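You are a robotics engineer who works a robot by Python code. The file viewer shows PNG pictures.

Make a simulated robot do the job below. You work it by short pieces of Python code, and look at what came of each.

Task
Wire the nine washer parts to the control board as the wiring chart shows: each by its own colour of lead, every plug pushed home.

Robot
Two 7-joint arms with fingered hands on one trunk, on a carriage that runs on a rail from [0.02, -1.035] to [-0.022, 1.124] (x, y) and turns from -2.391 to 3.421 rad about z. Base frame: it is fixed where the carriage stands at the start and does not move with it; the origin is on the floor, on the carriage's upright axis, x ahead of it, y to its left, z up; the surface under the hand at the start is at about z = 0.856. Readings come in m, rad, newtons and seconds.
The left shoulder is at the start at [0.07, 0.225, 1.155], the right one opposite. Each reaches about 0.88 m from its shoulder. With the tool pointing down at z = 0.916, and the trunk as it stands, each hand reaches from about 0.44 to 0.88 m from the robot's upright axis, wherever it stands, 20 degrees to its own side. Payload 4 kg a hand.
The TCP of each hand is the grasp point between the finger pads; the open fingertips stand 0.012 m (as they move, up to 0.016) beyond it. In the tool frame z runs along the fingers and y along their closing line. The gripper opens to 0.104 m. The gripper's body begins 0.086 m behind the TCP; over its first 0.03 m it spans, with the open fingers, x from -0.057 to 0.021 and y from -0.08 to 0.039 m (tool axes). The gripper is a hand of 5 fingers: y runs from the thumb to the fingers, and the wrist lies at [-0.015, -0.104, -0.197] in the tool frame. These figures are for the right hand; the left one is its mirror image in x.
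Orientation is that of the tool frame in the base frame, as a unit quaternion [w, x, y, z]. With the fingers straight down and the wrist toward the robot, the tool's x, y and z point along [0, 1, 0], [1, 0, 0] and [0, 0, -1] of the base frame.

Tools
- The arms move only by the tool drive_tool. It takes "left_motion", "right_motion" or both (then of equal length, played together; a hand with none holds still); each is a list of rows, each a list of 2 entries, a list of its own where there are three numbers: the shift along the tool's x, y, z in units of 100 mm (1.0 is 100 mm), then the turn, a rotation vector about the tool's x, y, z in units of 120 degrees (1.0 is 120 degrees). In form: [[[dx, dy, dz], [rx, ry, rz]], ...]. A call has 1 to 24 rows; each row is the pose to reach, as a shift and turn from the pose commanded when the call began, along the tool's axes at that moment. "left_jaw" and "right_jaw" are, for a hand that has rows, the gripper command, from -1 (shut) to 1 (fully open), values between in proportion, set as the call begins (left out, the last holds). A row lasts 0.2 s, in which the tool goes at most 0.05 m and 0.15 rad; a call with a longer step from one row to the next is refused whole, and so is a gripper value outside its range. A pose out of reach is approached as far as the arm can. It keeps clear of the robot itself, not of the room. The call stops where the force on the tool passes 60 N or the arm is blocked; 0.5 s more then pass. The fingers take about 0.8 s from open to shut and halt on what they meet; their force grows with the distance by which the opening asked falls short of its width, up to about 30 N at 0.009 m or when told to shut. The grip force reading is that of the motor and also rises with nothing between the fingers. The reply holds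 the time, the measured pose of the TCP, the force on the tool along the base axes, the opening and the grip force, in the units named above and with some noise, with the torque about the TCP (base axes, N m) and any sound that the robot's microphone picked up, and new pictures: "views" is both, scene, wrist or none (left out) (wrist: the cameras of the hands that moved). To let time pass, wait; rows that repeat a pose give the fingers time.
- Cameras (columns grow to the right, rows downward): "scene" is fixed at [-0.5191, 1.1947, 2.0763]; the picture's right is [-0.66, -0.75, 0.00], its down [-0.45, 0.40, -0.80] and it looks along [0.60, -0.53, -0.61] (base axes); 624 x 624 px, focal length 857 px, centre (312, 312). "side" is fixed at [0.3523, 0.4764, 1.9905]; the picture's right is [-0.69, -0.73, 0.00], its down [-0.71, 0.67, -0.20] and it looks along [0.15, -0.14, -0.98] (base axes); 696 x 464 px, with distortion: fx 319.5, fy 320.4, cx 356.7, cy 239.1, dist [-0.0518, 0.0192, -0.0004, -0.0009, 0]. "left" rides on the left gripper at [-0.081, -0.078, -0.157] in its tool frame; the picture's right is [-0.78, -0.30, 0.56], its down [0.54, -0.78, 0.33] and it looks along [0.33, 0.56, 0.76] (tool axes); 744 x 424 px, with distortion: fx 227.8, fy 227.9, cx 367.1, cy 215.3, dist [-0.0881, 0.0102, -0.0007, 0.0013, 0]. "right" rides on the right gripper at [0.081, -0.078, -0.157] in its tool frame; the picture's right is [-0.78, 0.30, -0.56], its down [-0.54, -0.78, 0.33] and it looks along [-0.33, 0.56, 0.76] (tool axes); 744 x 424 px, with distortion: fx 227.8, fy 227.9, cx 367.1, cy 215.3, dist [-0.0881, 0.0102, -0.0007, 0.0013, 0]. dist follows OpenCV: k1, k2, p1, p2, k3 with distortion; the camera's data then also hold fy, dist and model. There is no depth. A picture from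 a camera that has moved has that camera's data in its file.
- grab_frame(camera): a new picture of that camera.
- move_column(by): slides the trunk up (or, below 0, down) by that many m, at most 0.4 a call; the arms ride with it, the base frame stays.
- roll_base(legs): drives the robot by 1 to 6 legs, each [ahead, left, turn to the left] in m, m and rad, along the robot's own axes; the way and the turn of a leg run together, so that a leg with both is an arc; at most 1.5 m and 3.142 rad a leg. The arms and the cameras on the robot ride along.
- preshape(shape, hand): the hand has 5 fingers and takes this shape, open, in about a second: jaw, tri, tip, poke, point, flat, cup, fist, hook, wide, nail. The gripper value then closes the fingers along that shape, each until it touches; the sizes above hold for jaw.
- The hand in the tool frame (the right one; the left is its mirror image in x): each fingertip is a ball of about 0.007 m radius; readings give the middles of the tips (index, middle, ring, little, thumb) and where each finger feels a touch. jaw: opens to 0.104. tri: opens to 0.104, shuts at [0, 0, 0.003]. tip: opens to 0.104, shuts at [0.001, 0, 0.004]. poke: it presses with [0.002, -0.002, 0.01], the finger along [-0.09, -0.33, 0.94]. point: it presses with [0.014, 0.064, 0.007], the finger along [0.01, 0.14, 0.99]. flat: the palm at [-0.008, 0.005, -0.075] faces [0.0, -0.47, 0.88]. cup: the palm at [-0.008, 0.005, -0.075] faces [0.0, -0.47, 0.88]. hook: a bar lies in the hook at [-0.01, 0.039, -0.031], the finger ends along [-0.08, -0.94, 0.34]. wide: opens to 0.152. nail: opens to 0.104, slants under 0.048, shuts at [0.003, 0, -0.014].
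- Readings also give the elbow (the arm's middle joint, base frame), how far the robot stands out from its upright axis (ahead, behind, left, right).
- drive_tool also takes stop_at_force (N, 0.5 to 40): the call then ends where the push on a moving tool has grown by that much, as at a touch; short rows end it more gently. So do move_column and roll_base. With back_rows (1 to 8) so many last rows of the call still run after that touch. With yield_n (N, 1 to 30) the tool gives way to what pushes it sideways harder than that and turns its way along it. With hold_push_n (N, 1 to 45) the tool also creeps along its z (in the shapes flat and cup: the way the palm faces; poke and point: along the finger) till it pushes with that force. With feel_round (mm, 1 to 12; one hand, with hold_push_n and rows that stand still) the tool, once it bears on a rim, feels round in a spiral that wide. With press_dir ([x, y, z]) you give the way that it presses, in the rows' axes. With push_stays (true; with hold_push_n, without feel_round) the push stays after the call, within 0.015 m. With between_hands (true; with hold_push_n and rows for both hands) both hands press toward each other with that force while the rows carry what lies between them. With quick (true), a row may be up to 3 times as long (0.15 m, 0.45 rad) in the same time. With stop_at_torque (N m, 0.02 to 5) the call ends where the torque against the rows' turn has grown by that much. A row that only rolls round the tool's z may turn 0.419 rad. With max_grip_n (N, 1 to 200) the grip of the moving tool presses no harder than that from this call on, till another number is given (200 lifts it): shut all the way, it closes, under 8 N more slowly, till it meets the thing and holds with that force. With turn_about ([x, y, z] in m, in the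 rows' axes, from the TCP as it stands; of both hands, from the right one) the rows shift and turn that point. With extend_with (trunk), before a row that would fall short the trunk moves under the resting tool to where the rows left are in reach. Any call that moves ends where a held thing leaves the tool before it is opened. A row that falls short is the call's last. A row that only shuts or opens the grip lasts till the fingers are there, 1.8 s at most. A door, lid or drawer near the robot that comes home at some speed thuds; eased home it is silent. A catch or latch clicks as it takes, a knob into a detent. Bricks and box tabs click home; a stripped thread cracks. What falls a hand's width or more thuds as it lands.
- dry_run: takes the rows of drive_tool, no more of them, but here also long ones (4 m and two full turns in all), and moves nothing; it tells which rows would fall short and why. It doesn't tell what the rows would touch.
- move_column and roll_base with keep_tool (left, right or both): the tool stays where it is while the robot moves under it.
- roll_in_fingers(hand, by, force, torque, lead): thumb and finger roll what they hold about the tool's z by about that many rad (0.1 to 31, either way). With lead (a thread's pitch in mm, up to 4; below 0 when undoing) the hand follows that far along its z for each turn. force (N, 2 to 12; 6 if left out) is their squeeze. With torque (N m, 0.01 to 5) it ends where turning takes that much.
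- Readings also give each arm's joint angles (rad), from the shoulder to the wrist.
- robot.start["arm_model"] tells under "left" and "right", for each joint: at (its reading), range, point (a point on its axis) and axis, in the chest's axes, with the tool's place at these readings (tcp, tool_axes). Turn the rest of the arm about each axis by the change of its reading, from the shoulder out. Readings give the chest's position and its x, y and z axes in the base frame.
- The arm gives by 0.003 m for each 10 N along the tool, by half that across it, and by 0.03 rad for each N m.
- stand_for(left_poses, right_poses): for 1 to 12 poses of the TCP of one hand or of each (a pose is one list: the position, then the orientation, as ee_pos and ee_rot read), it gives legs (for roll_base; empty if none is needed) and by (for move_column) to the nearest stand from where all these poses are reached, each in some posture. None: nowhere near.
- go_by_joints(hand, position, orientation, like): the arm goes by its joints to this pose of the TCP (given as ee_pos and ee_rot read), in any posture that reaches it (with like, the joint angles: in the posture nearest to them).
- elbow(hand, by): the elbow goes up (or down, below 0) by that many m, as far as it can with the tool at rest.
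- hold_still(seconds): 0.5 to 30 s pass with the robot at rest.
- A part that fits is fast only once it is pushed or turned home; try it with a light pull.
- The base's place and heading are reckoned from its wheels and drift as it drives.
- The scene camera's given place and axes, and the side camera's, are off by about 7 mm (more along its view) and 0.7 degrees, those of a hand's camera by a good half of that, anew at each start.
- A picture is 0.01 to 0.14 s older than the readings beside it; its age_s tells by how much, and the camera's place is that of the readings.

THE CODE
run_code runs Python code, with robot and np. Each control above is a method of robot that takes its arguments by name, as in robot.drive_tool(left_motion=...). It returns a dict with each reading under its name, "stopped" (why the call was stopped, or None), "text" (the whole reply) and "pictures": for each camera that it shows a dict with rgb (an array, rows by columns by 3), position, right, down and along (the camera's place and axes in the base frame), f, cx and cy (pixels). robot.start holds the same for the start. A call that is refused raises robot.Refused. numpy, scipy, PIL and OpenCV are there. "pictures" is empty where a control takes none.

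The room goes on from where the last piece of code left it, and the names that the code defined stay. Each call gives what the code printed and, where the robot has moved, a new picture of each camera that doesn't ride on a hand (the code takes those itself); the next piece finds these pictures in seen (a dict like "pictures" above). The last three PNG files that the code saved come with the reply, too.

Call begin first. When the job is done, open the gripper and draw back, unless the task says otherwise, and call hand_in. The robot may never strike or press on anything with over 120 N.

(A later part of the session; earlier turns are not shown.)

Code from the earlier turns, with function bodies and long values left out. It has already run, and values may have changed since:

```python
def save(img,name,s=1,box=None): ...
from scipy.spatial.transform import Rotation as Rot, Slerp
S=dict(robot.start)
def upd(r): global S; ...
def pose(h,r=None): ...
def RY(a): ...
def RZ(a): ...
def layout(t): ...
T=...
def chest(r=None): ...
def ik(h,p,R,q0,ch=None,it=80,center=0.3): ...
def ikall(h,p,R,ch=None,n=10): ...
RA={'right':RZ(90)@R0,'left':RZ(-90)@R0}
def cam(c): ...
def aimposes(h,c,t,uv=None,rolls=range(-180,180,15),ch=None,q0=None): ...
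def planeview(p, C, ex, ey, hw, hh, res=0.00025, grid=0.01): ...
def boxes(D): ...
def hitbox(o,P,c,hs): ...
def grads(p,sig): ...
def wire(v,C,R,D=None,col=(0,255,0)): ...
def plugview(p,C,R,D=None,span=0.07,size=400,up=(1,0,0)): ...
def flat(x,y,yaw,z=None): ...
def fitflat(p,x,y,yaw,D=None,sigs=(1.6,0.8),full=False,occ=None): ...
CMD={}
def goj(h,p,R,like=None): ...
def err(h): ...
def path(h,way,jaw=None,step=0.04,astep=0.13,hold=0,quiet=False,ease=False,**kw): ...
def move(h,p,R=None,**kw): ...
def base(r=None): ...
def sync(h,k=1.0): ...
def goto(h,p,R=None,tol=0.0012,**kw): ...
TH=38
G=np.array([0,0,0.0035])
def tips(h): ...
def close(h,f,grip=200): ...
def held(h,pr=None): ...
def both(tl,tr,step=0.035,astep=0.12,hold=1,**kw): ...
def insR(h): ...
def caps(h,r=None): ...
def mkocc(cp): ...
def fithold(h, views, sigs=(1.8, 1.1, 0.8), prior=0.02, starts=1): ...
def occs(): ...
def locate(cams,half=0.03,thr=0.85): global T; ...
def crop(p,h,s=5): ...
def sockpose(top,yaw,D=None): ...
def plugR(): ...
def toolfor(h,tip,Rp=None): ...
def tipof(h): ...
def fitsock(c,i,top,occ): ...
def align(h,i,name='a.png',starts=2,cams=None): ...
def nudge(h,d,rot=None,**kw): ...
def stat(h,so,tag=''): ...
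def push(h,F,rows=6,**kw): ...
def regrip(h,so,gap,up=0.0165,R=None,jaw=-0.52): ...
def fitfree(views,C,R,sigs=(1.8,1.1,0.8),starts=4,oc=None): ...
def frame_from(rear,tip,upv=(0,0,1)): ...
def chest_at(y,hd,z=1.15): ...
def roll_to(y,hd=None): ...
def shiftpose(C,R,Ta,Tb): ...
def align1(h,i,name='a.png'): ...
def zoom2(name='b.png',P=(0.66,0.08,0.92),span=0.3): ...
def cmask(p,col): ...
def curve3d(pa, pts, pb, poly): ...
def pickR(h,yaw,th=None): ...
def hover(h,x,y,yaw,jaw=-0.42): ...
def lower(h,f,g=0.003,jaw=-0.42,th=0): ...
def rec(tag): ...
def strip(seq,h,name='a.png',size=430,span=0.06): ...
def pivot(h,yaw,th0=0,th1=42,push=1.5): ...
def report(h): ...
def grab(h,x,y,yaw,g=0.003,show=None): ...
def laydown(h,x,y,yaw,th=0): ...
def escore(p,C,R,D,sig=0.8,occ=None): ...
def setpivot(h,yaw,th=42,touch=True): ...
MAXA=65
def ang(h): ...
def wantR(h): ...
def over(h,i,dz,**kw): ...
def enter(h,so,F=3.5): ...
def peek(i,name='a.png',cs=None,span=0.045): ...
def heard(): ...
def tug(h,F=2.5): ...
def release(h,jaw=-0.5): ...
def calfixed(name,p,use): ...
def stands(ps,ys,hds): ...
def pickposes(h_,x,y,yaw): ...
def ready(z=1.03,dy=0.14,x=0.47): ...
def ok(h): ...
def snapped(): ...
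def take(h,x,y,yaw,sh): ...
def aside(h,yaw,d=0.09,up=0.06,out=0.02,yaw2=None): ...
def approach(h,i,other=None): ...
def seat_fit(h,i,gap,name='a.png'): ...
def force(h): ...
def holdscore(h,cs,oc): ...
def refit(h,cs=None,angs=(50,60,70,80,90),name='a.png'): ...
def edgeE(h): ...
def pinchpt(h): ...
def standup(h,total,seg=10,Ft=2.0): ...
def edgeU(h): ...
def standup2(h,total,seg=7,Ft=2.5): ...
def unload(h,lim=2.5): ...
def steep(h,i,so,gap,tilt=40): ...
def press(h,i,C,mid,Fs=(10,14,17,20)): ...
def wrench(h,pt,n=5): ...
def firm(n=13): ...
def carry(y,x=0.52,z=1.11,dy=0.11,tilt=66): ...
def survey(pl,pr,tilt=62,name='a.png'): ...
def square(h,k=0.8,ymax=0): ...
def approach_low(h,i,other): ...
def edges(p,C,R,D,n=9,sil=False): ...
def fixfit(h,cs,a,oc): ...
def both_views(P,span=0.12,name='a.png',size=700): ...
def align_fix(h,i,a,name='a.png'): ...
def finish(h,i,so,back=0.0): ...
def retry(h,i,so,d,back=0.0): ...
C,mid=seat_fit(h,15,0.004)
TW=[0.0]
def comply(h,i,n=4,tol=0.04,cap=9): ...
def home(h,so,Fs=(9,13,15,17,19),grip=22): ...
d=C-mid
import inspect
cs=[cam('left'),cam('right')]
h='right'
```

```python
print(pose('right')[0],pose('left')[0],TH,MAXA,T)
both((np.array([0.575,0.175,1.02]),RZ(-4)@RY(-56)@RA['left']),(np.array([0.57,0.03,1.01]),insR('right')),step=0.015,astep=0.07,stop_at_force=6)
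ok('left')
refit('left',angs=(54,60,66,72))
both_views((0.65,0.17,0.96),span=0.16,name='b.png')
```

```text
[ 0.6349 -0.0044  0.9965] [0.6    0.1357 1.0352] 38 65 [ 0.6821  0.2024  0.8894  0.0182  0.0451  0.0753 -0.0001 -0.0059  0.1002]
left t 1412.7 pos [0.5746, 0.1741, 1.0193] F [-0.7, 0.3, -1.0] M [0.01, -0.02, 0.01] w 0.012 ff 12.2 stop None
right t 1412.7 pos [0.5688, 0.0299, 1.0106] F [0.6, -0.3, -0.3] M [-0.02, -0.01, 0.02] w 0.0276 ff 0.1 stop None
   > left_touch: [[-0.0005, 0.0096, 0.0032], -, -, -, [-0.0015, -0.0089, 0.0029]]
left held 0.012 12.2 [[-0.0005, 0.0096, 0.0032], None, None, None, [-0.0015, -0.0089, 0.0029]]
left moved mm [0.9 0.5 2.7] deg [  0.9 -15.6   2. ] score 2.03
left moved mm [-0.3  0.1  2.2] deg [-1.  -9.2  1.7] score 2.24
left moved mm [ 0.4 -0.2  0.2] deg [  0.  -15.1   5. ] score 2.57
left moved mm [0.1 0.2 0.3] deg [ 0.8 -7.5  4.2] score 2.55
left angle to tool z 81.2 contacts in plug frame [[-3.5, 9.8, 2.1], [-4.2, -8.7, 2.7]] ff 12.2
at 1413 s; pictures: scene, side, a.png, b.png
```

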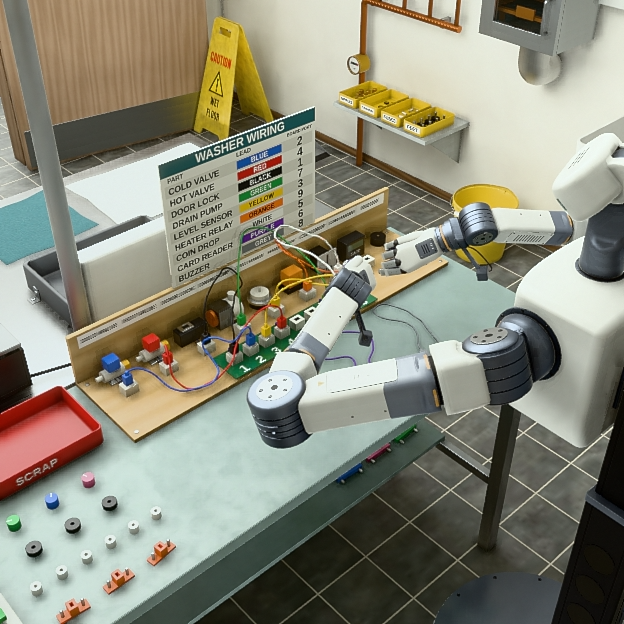

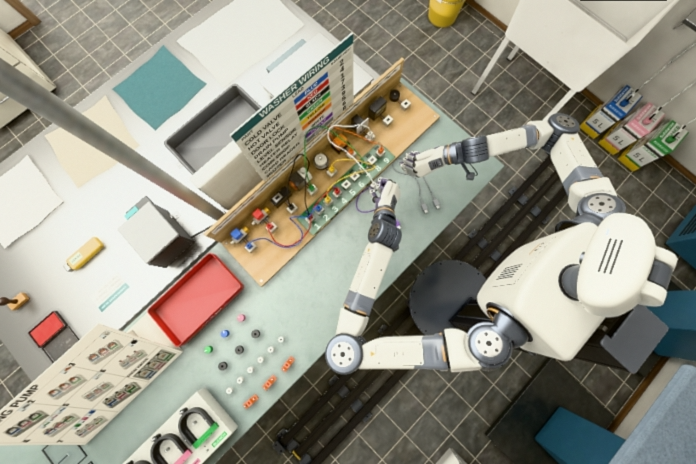

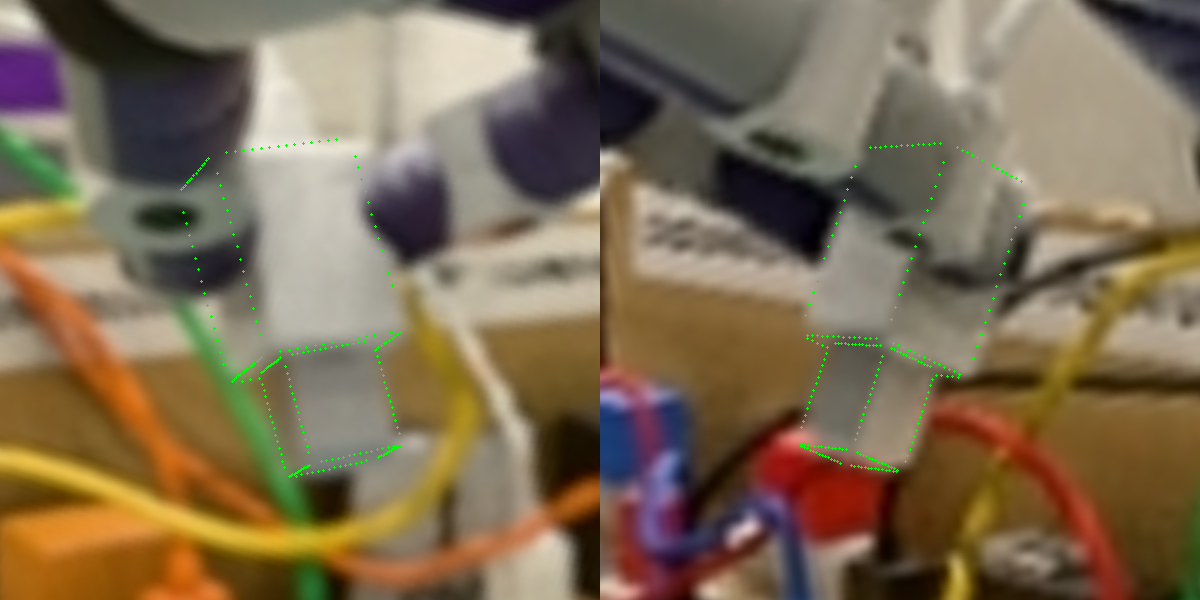

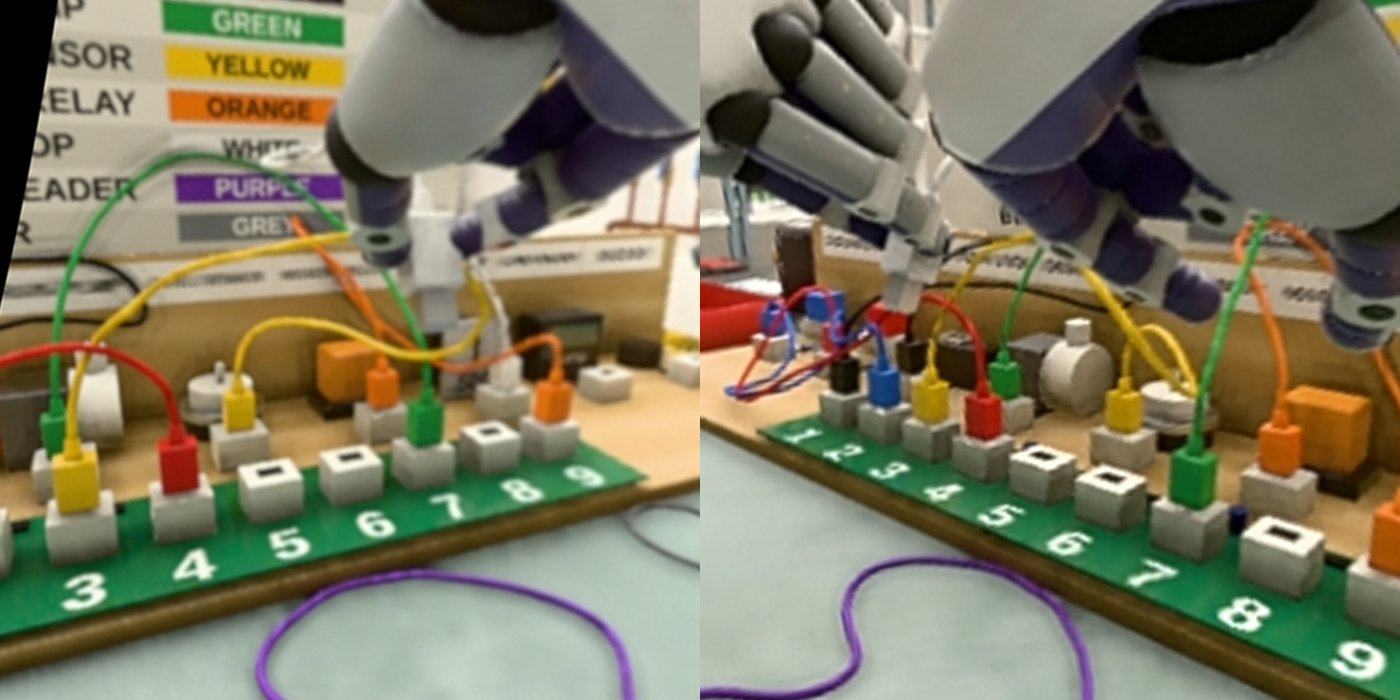

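```python
h='left'; p1=layout(T)[4]
lean=ang(h)-63
Rp=RZ(np.degrees(T[3]))@RY(lean)@RZ(-np.degrees(T[3]))@plugR()
p,R=toolfor(h,p1+[0,0,0.016],Rp); print(p,R.round(2))
oth=np.array([0.58,0.055,0.985])
both((p+[-0.115,0,0.06],R),(oth+[-0.02,0,0.02],insR('right')),step=0.015,astep=0.07,stop_at_force=6)
both((p+[-0.09,0,0.014],R),(oth,insR('right')),step=0.012,astep=0.07,stop_at_force=6)
if not S['stopped']:
    path(h,[(p+[-0.035,0,0.002],R),(p+[-0.005,0,-0.002],R)],step=0.008,stop_at_force=4,quiet=True); print(S['stopped'],force(h)); ok(h)
refit(h,angs=(66,80))
both_views((0.66,0.19,0.93),span=0.11,name='b.png')
```

```text
[0.6865 0.2021 0.9358] [[ 0.46  0.    0.89]
 [-0.08 -1.    0.04]
 [ 0.89 -0.09 -0.45]]
left t 1415.5 pos [0.5702, 0.2018, 0.9967] F [0.1, 0.5, 0.1] M [-0.05, 0.02, 0.0] w 0.0124 ff 11.9 stop None
right t 1415.5 pos [0.5571, 0.0566, 1.0051] F [0.3, 0.2, 0.2] M [-0.02, 0.0, 0.02] w 0.0276 ff 0.1 stop None
   > left_touch: [[-0.0002, 0.01, 0.0039], -, -, -, [-0.001, -0.0088, 0.0026]]
left t 1418.2 pos [0.5971, 0.2008, 0.9516] F [-0.9, 0.5, -0.3] M [0.0, 0.02, 0.02] w 0.0124 ff 12.0 stop None
right t 1418.2 pos [0.5807, 0.0553, 0.9869] F [-0.4, -0.2, 0.9] M [-0.01, -0.01, 0.04] w 0.0276 ff 0.0 stop None
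   > left_touch: [[-0.0002, 0.0103, 0.0026], -, -, -, [-0.0013, -0.008, 0.0031]]
None [-0.2  0.3  0.1]
left held 0.0124 11.8 [[-0.0014, 0.0101, 0.0036], None, None, None, [-0.0001, -0.0081, 0.0028]]
left moved mm [-0.4 -0.8  0.5] deg [ 1.2 -2.7  3.3] score 1.98
left moved mm [-0.4 -0.4 -1.7] deg [-0.5 -1.  -1.9] score 2.07
left angle to tool z 81.1 contacts in plug frame [[-3.1, 9.3, 3.1], [-3.9, -8.9, 3.5]] ff 11.8
at 1422 s; pictures: scene, side, a.png, b.png
```

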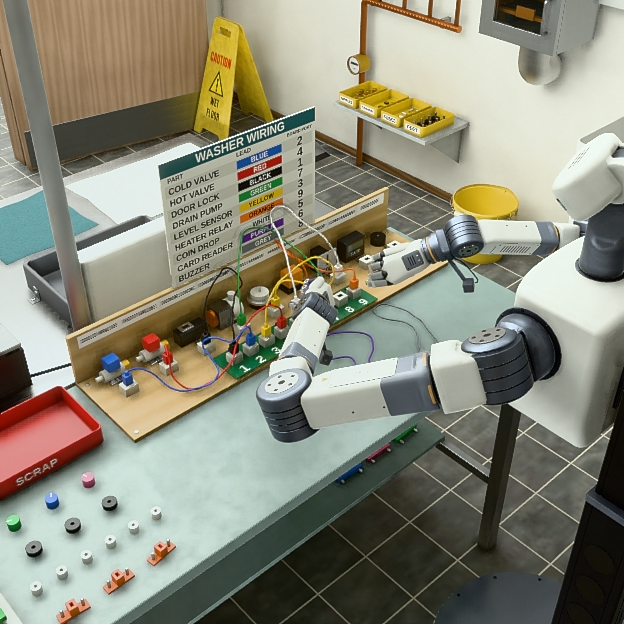

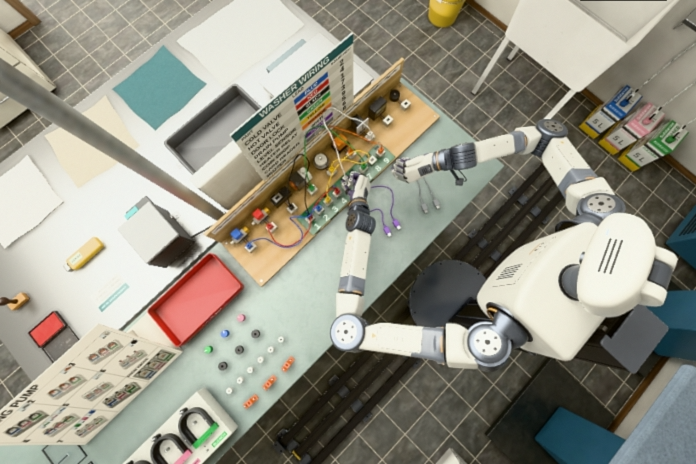

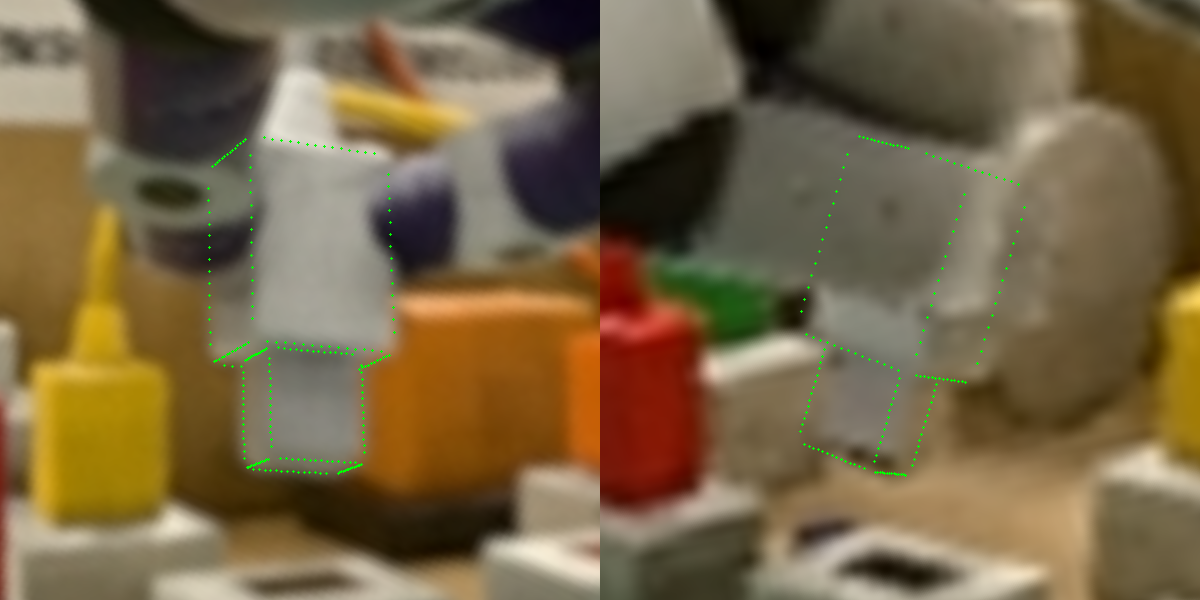

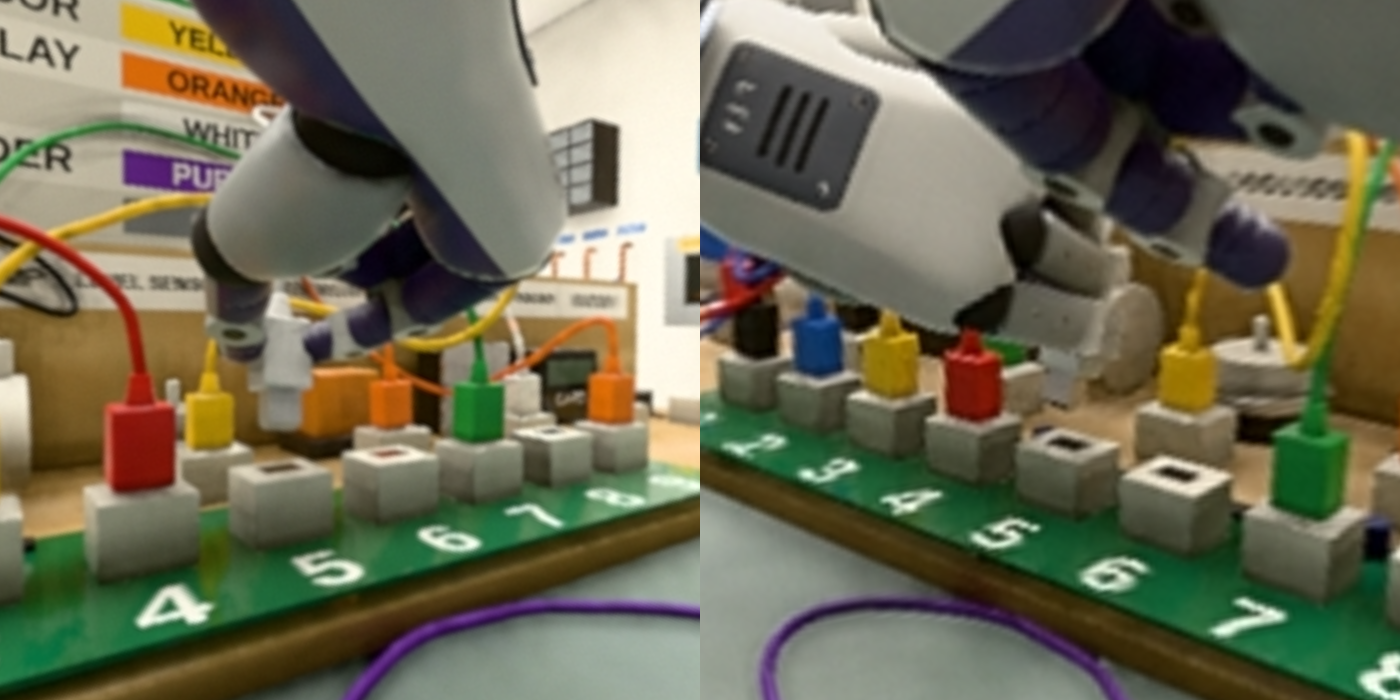

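```python
h='left'; p1=layout(T)[4]
sync(h,0.5)
d=p1+[0.0175,0.0003,0.008]-edgeU(h); nudge(h,d,step=0.005,stop_at_force=3); print(S['stopped'],force(h))
d=p1+[0.0175,0.0003,-0.003]-edgeU(h); nudge(h,d,step=0.002,stop_at_force=2.5); print(S['stopped'],force(h),(edgeU(h)-p1)*1000)
if not S['stopped']:
    nudge(h,[-0.009,0,0],step=0.001,stop_at_force=1.5); print(S['stopped'],force(h),(edgeU(h)-p1)*1000)
ok(h); peek(4,span=0.06)
```

```text
None [0.5 0.7 0. ]
None [ 0.7 -0.1 -0.5] [16.1846  0.9108 -2.6987]
None [ 0.8 -0.2 -0.1] [10.1808  1.8114 -3.3978]
left held 0.0122 11.8 [[-0.0014, 0.0117, 0.0047], None, None, None, [-0.0007, -0.0065, 0.0034]]
at 1428 s; pictures: scene, side, a.png
```

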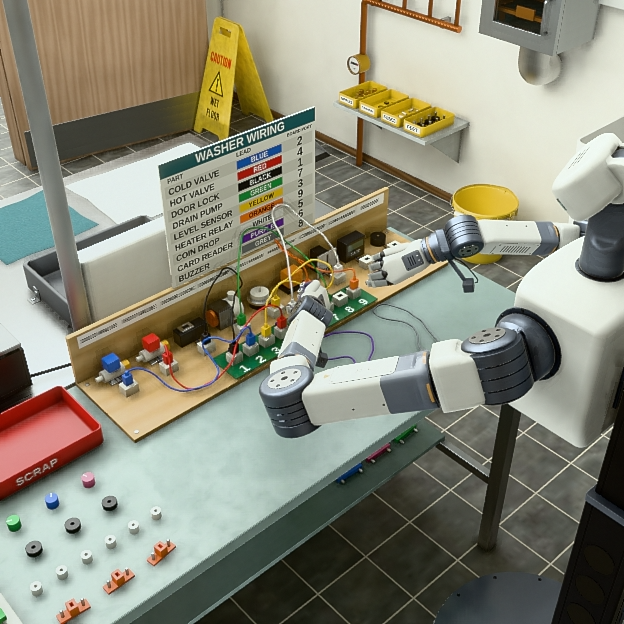

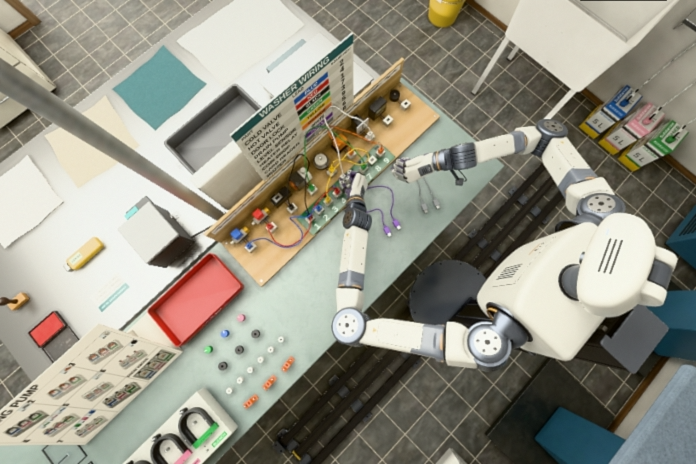

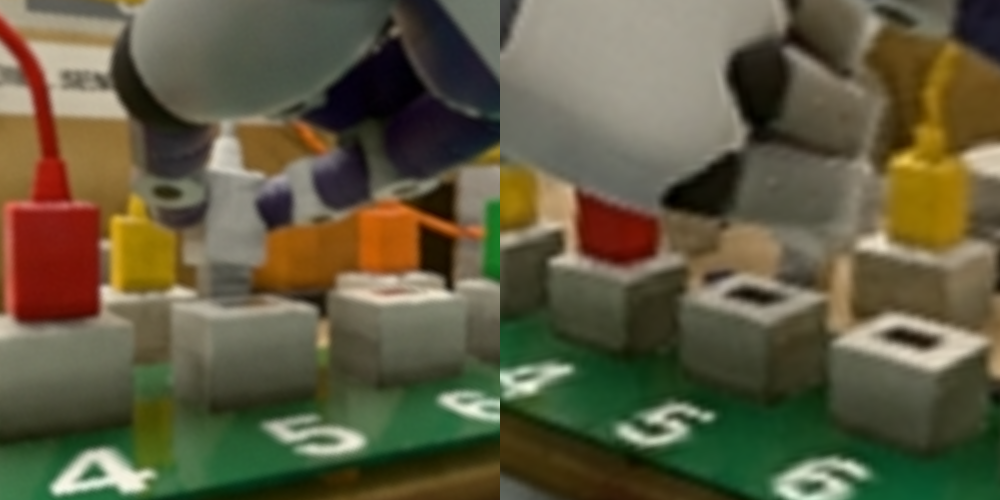

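```python
h='left'
standup2(h,16,seg=5.5,Ft=2.0)
nudge(h,[0.004,0,0.002],step=0.002); nudge(h,[0,0,0.014],step=0.004); nudge(h,[-0.018,0,0.002],step=0.006,hold=1); sync(h,0.5)
ok(h); refit(h,angs=(58,68,80))
```

```text
5.5 F [ 1.38 -0.4  -0.47] U-port [ 9.1  2.3 -4.1] ang 75.8
11.0 F [1.53 0.28 0.46] U-port [ 8.1  0.4 -5.1] ang 70.2
16.0 F [ 1.36  0.18 -0.16] U-port [ 8.  -0.1 -3.2] ang 65.3
left held 0.0119 12.5 [[-0.0012, 0.0109, 0.0036], None, None, None, [-0.0016, -0.0072, 0.0032]]
left moved mm [ 0.4 -1.9 -0.4] deg [-0.8 -0.6  2. ] score 1.88
left moved mm [ 0.4 -0.6 -2.4] deg [ 1.9  3.8 -4.4] score 1.94
left moved mm [ 1.2 -2.6 -1.1] deg [ 1.4 -1.6 -7.4] score 1.66
left angle to tool z 64.1 contacts in plug frame [[-5.4, 9.4, 3.0], [-3.9, -8.7, 4.2]] ff 12.5
at 1434 s; pictures: scene, side, a.png
```

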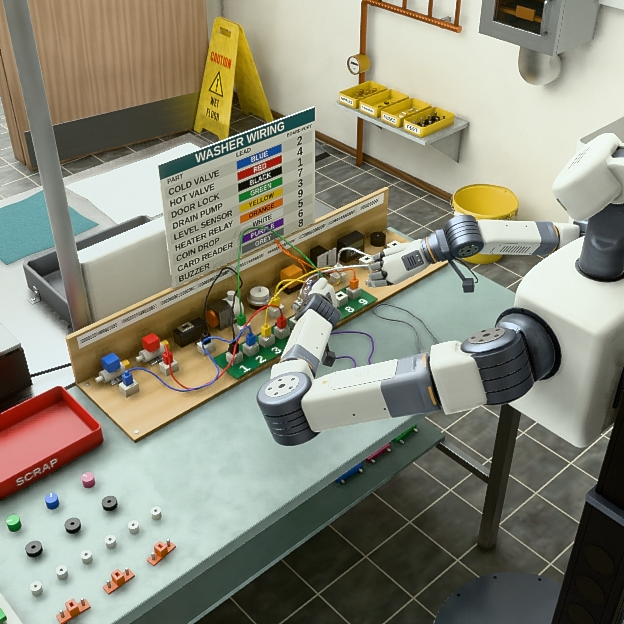

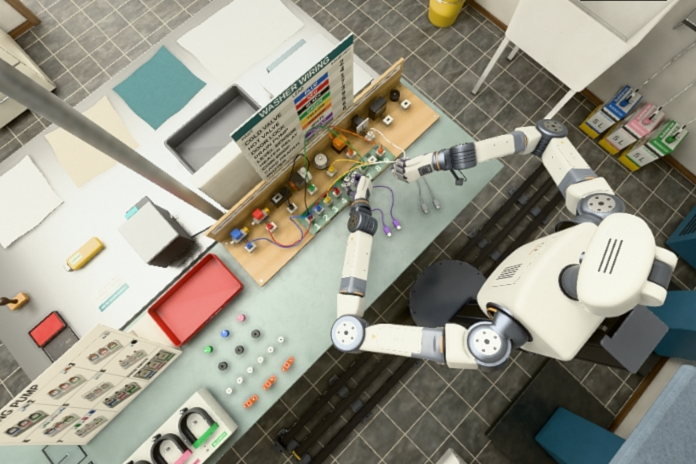

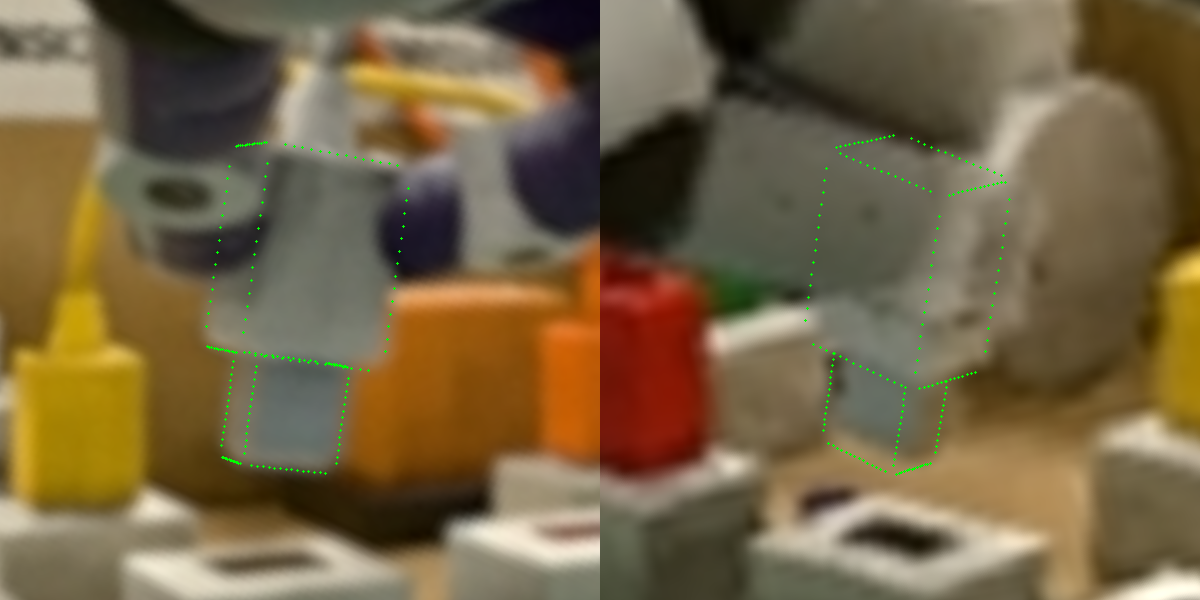

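```python
h='left'
over(h,4,0.007,step=0.006,stop_at_force=4); ok(h)
so=align(h,4); report(h)
c=cam('right'); save(c['rgb'],'b.png')
```

```text
left held 0.0119 11.7 [[-0.0011, 0.0113, 0.0036], None, None, None, [-0.0007, -0.0076, 0.0034]]
socket seen off by [-0.9  0.9]; socket seen off by [1.2 0.4]; left moved mm [-0.  -0.2 -0.1] deg [ 2.5 -1.4  3.7] score 2.19
socket-layout [1.9 0.1 0.3] [0.5 0.3] tip-socket [-2.1 -1.5  6.8] rot [-4.   1.3 -2.4]
left angle to tool z 65.8 contacts in plug frame [[-4.8, 10.4, 2.8], [-5.0, -8.5, 4.3]] ff 11.7
at 1436 s; pictures: scene, side, a.png, b.png
```

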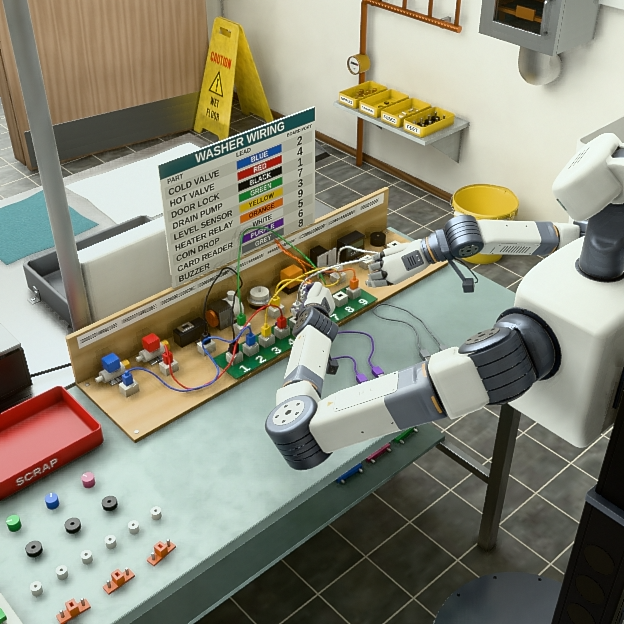

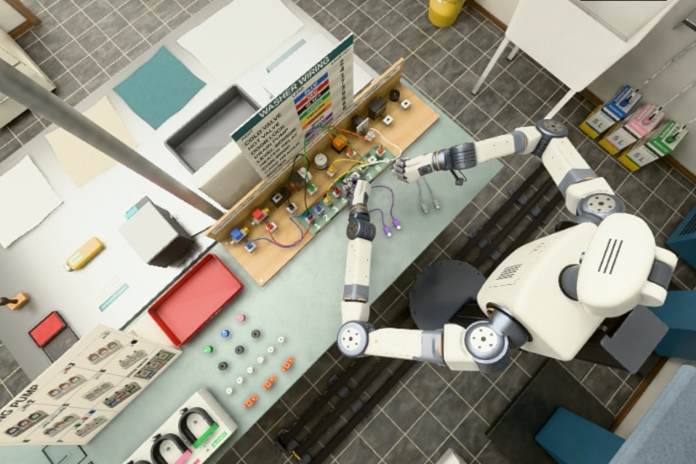

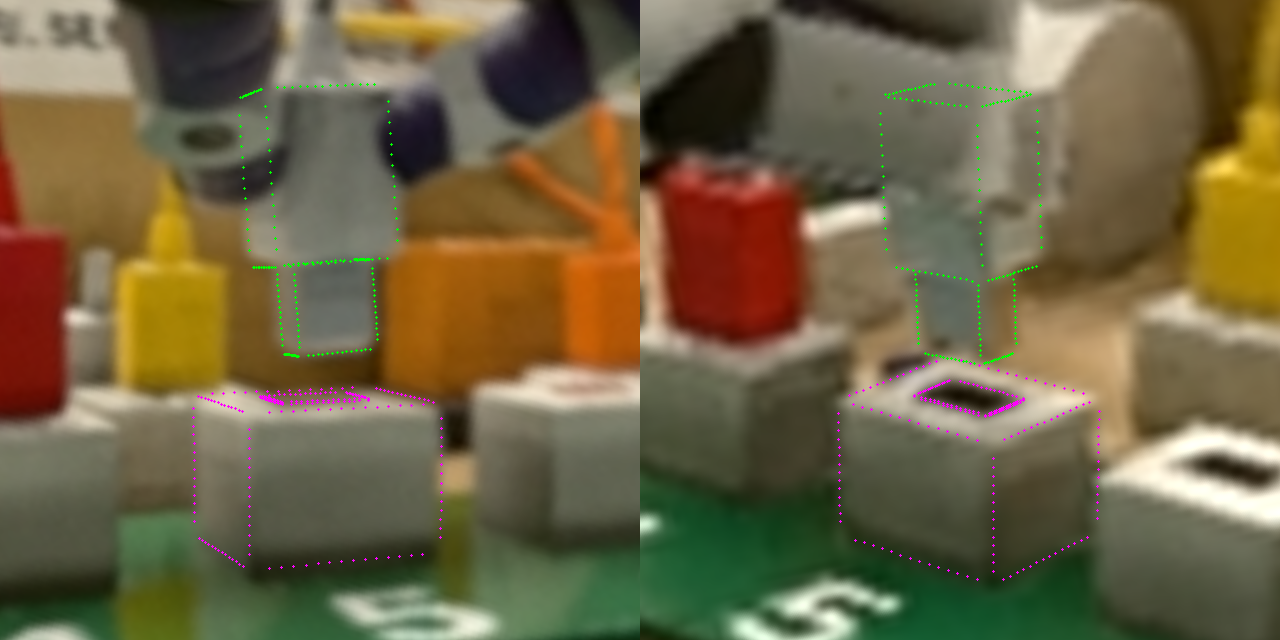

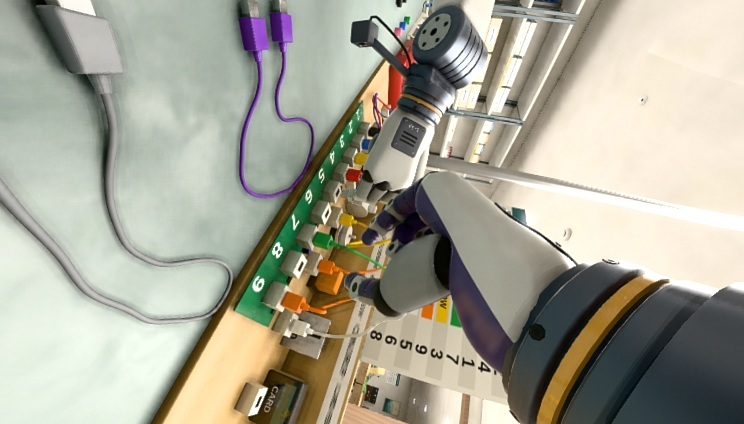

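```python
h='left'
nudge(h,[0,0,0],rot=[3.3,0,1.0],astep=0.04,hold=1)
r=finish(h,4,so)
```

```text
above tip-socket [0.9 0.9 3.8] F [0.1, -0.4, -1.0] w 0.0119 ff 11.9 [[-0.0008, 0.0109, 0.0036], None, None, None, [-0.0009, -0.0073, 0.0032]] [] 
in tip-socket [-1.4 -0.2 -3.6] F [-0.5, -0.7, 0.5] w 0.012 ff 12.6 [[-0.0017, 0.0111, 0.0039], None, None, None, [-0.0015, -0.0072, 0.0034]] [] stopped in row 8 (left hand): the force on the tool changed by as much as was asked; the c
in by 3.6
7 tip-socket [-0.4 -0.7 -6.2] F [-1.16, 0.71, 4.29] w 0.012 ff 12.0 [[-0.0011, 0.0112, 0.0039], None, None, None, [0.0006, -0.0069, 0.0031]] [] 
9 tip-socket [-0.3 -0.  -8.7] F [-1.34, 0.3, 5.99] w 0.0096 ff 22.1 [[-0.0015, 0.0106, 0.0038], None, None, None, [-0.0004, -0.0065, 0.0017]] [] 
13 tip-socket [ -1.4  -1.4 -11.9] F [-0.68, 0.98, 9.63] w 0.0097 ff 22.1 [[-0.0007, 0.0101, 0.003], None, None, None, [0.0006, -0.0079, 0.0026]] [] 
  F [-1.   1.6 11.5] M [-0.003  0.005 -0.034] twist 0.012 so far 0.0 [[-0.0011, 0.0106, 0.0025], None, None, None, [-0.0007, -0.0081, 0.0027]]
  F [ 0.1 -0.5 11.2] M [ 0.026  0.03  -0.051] twist 0.047 so far 0.4 [[-0.0004, 0.0092, 0.0031], None, None, None, [-0.0004, -0.008, 0.0028]]
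15 tip-socket [ -0.    1.  -15.2] F [-0.46, 0.83, 11.75] w 0.0102 ff 22.1 [[-0.0014, 0.0103, 0.0026], None, None, None, [-0.0017, -0.0076, 0.0026]] ['heard: snap'] 
seat tip-socket [ -0.1   1.  -15.2] F [-0.04, 2.2, 13.16] w 0.0102 ff 22.5 [[-0.0012, 0.0093, 0.0025], None, None, None, [-0.002, -0.0071, 0.0026]] [] 
home True
tug: force -2.81 rose mm 1.8 [] steps 4
holds True
at 1454 s; pictures: scene, side, a.png
```

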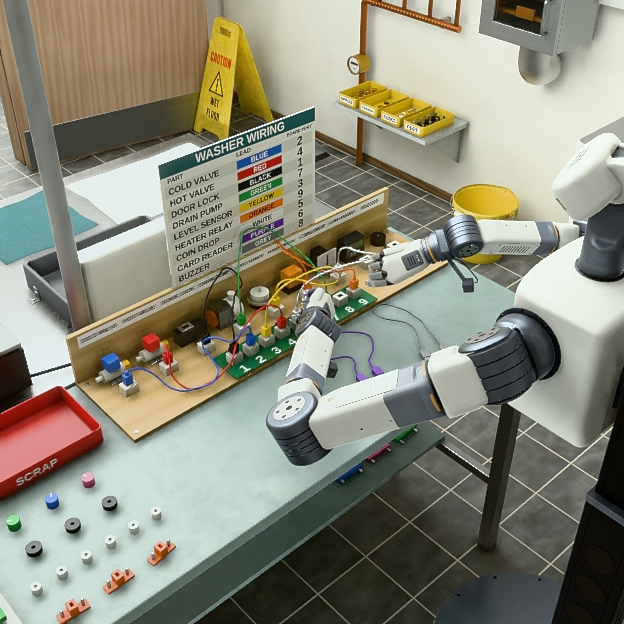

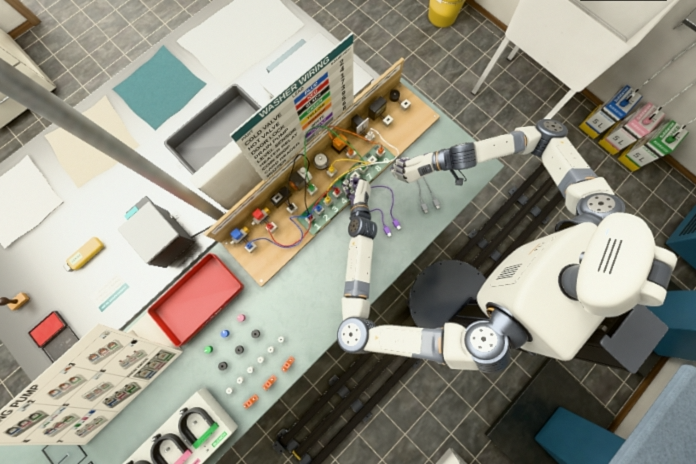

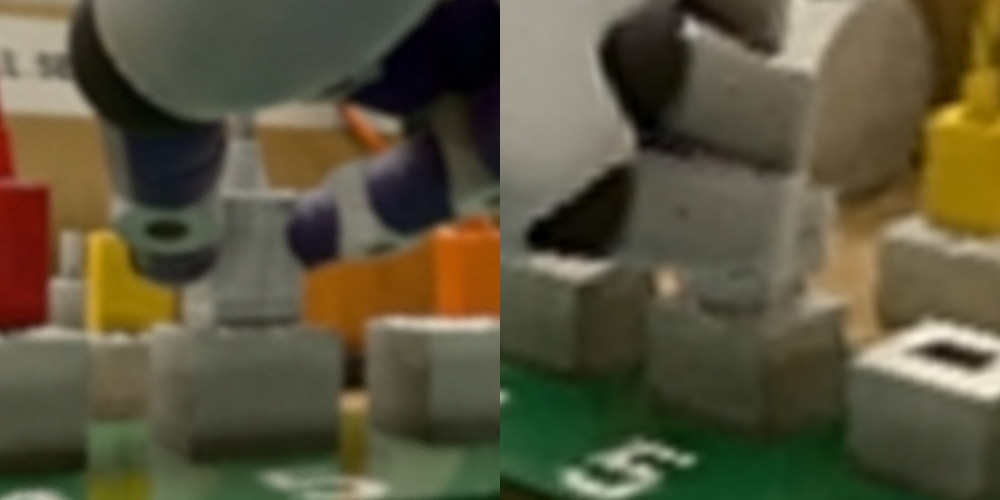

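```python
h='left'
move(h,CMD[h][0],jaw=-0.52,hold=2,quiet=True,max_grip_n=6); sync(h)
move(h,CMD[h][0]+[-0.03,0,0.012],step=0.008,quiet=True,stop_at_force=5); print(S['stopped'],force(h))
move(h,CMD[h][0]+[-0.08,0.0,0.03],step=0.015,quiet=True,stop_at_force=5); print(S['stopped'],force(h))
peek(4,'a.png')
both_views((0.67,0.10,0.95),span=0.16,name='b.png')
zoom2('c.png',P=(0.66,0.06,0.94),span=0.36)
```

```text
None [ 1.4  0.1 -0.6]
None [-0.2  0.5 -0.5]
at 1462 s; pictures: scene, side, a.png, b.png, c.png
```

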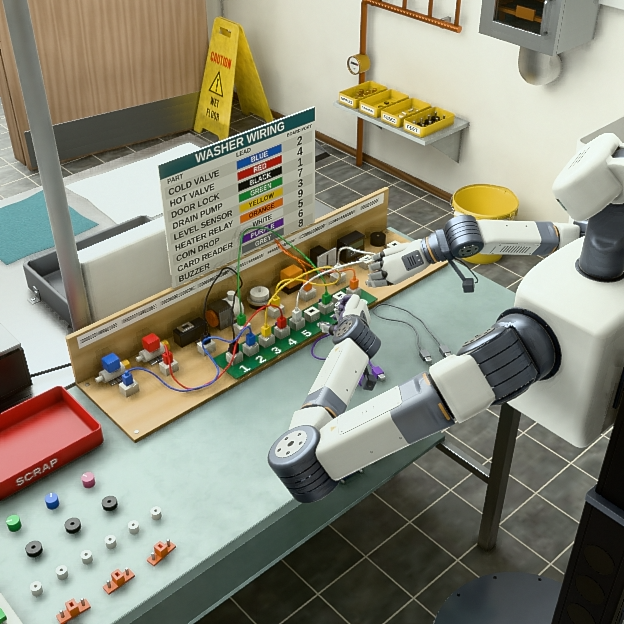

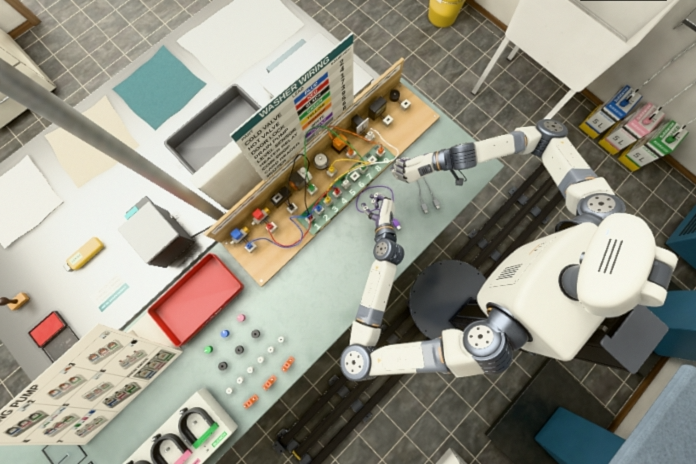

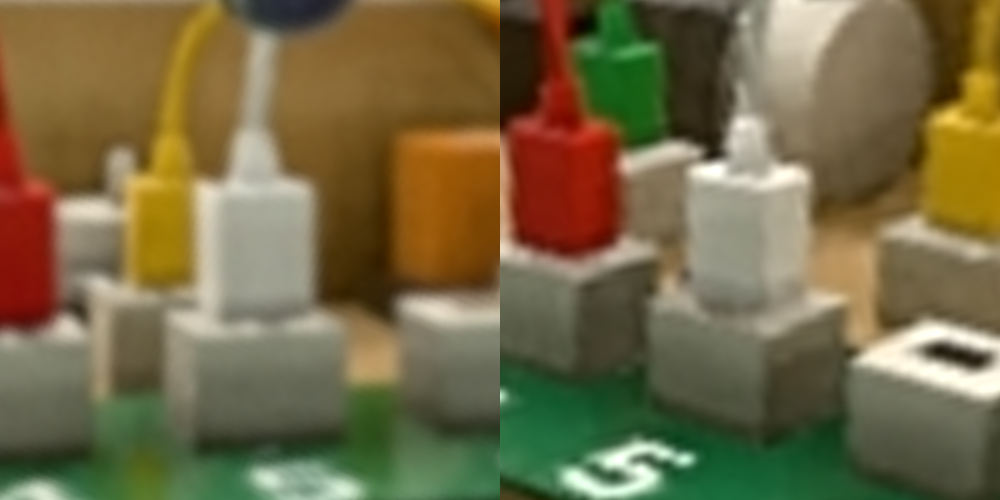

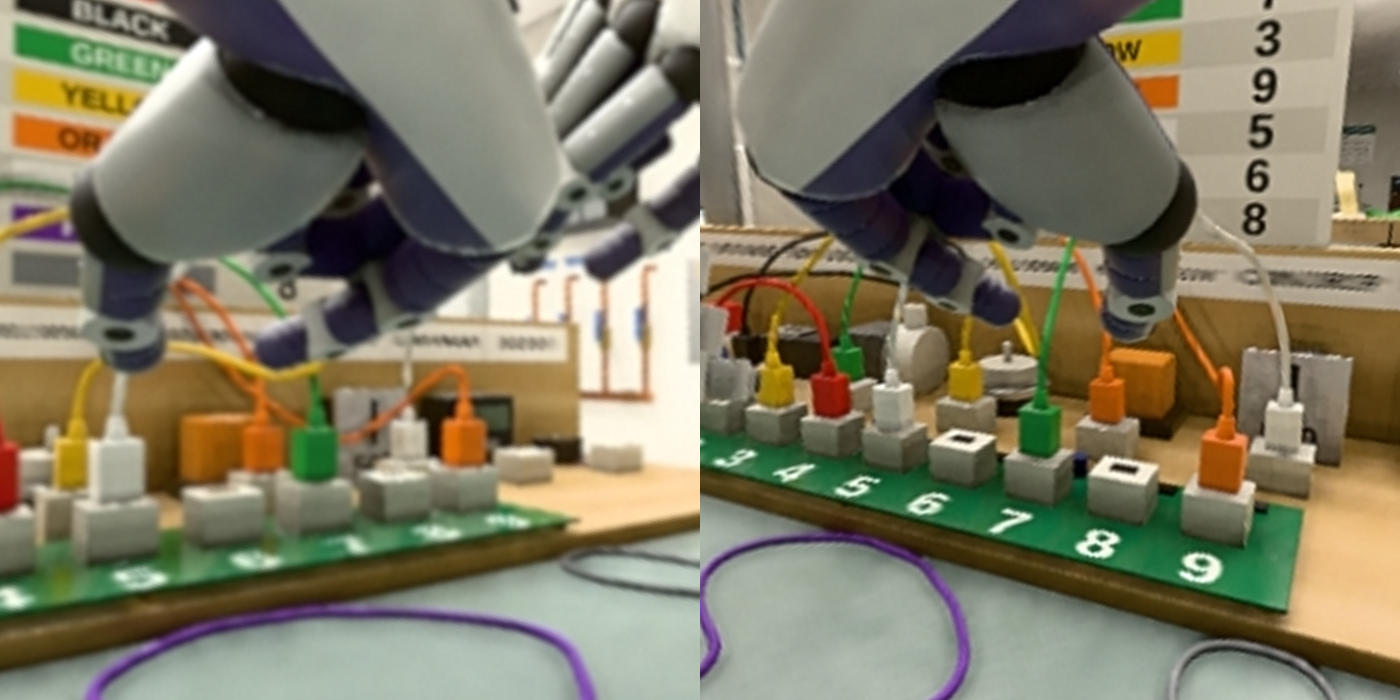

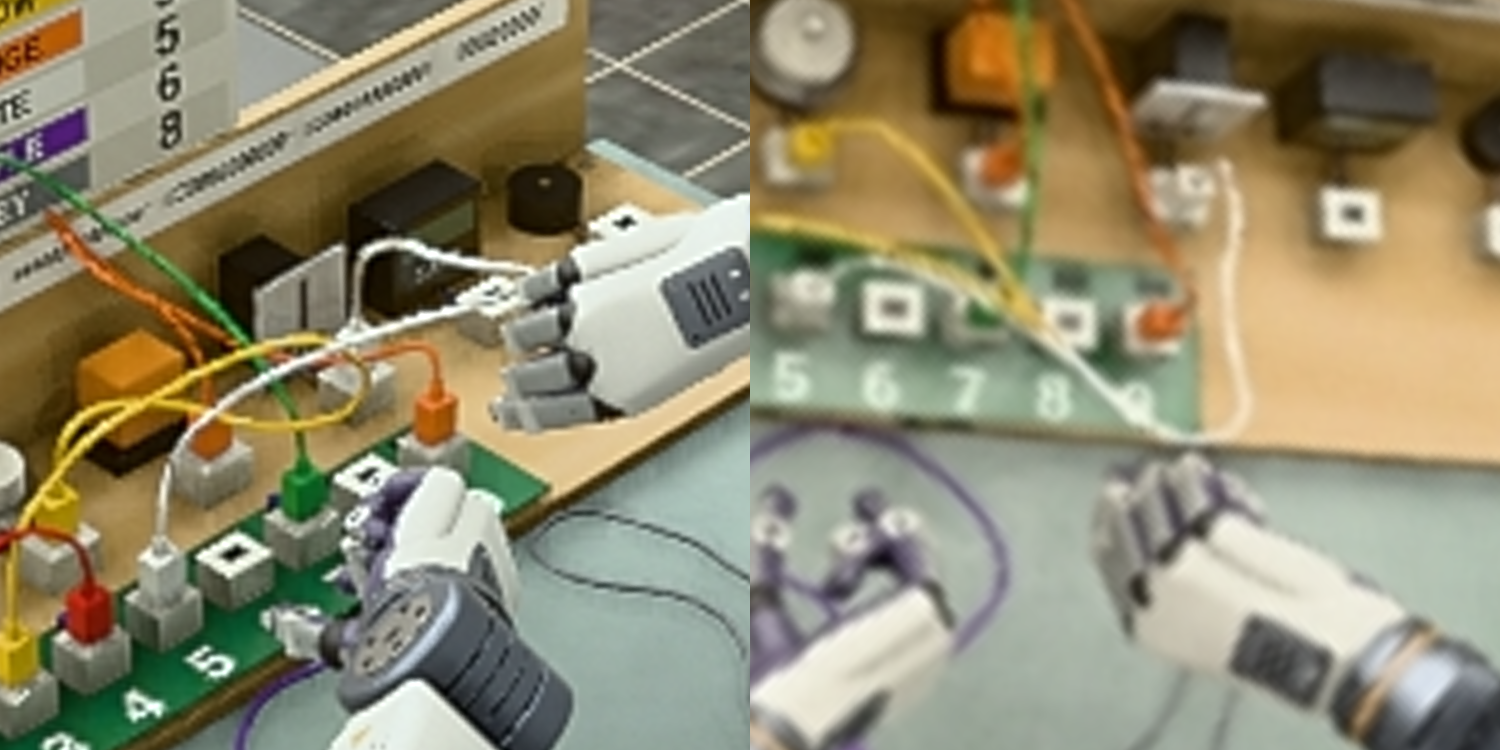

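```python
both((np.array([0.50,0.22,1.04]),RY(-60)@RA['left']),(np.array([0.50,0.0,1.02]),RY(-60)@RA['right']),step=0.015,astep=0.07,stop_at_force=6)
upd(robot.hold_still(seconds=1.0))
both_views((0.66,0.09,0.95),span=0.15,name='b.png')
zoom2('c.png',P=(0.66,0.06,0.94),span=0.36)
```

```text
left t 1466.5 pos [0.4975, 0.2199, 1.0392] F [0.4, -0.5, -0.1] M [0.01, 0.0, -0.01] w 0.0279 ff 0.0 stop None
right t 1466.5 pos [0.5001, 0.0002, 1.0213] F [-0.3, 0.0, 0.0] M [0.01, 0.0, 0.03] w 0.0276 ff 0.1 stop None
at 1467 s; pictures: scene, side, b.png, c.png
```

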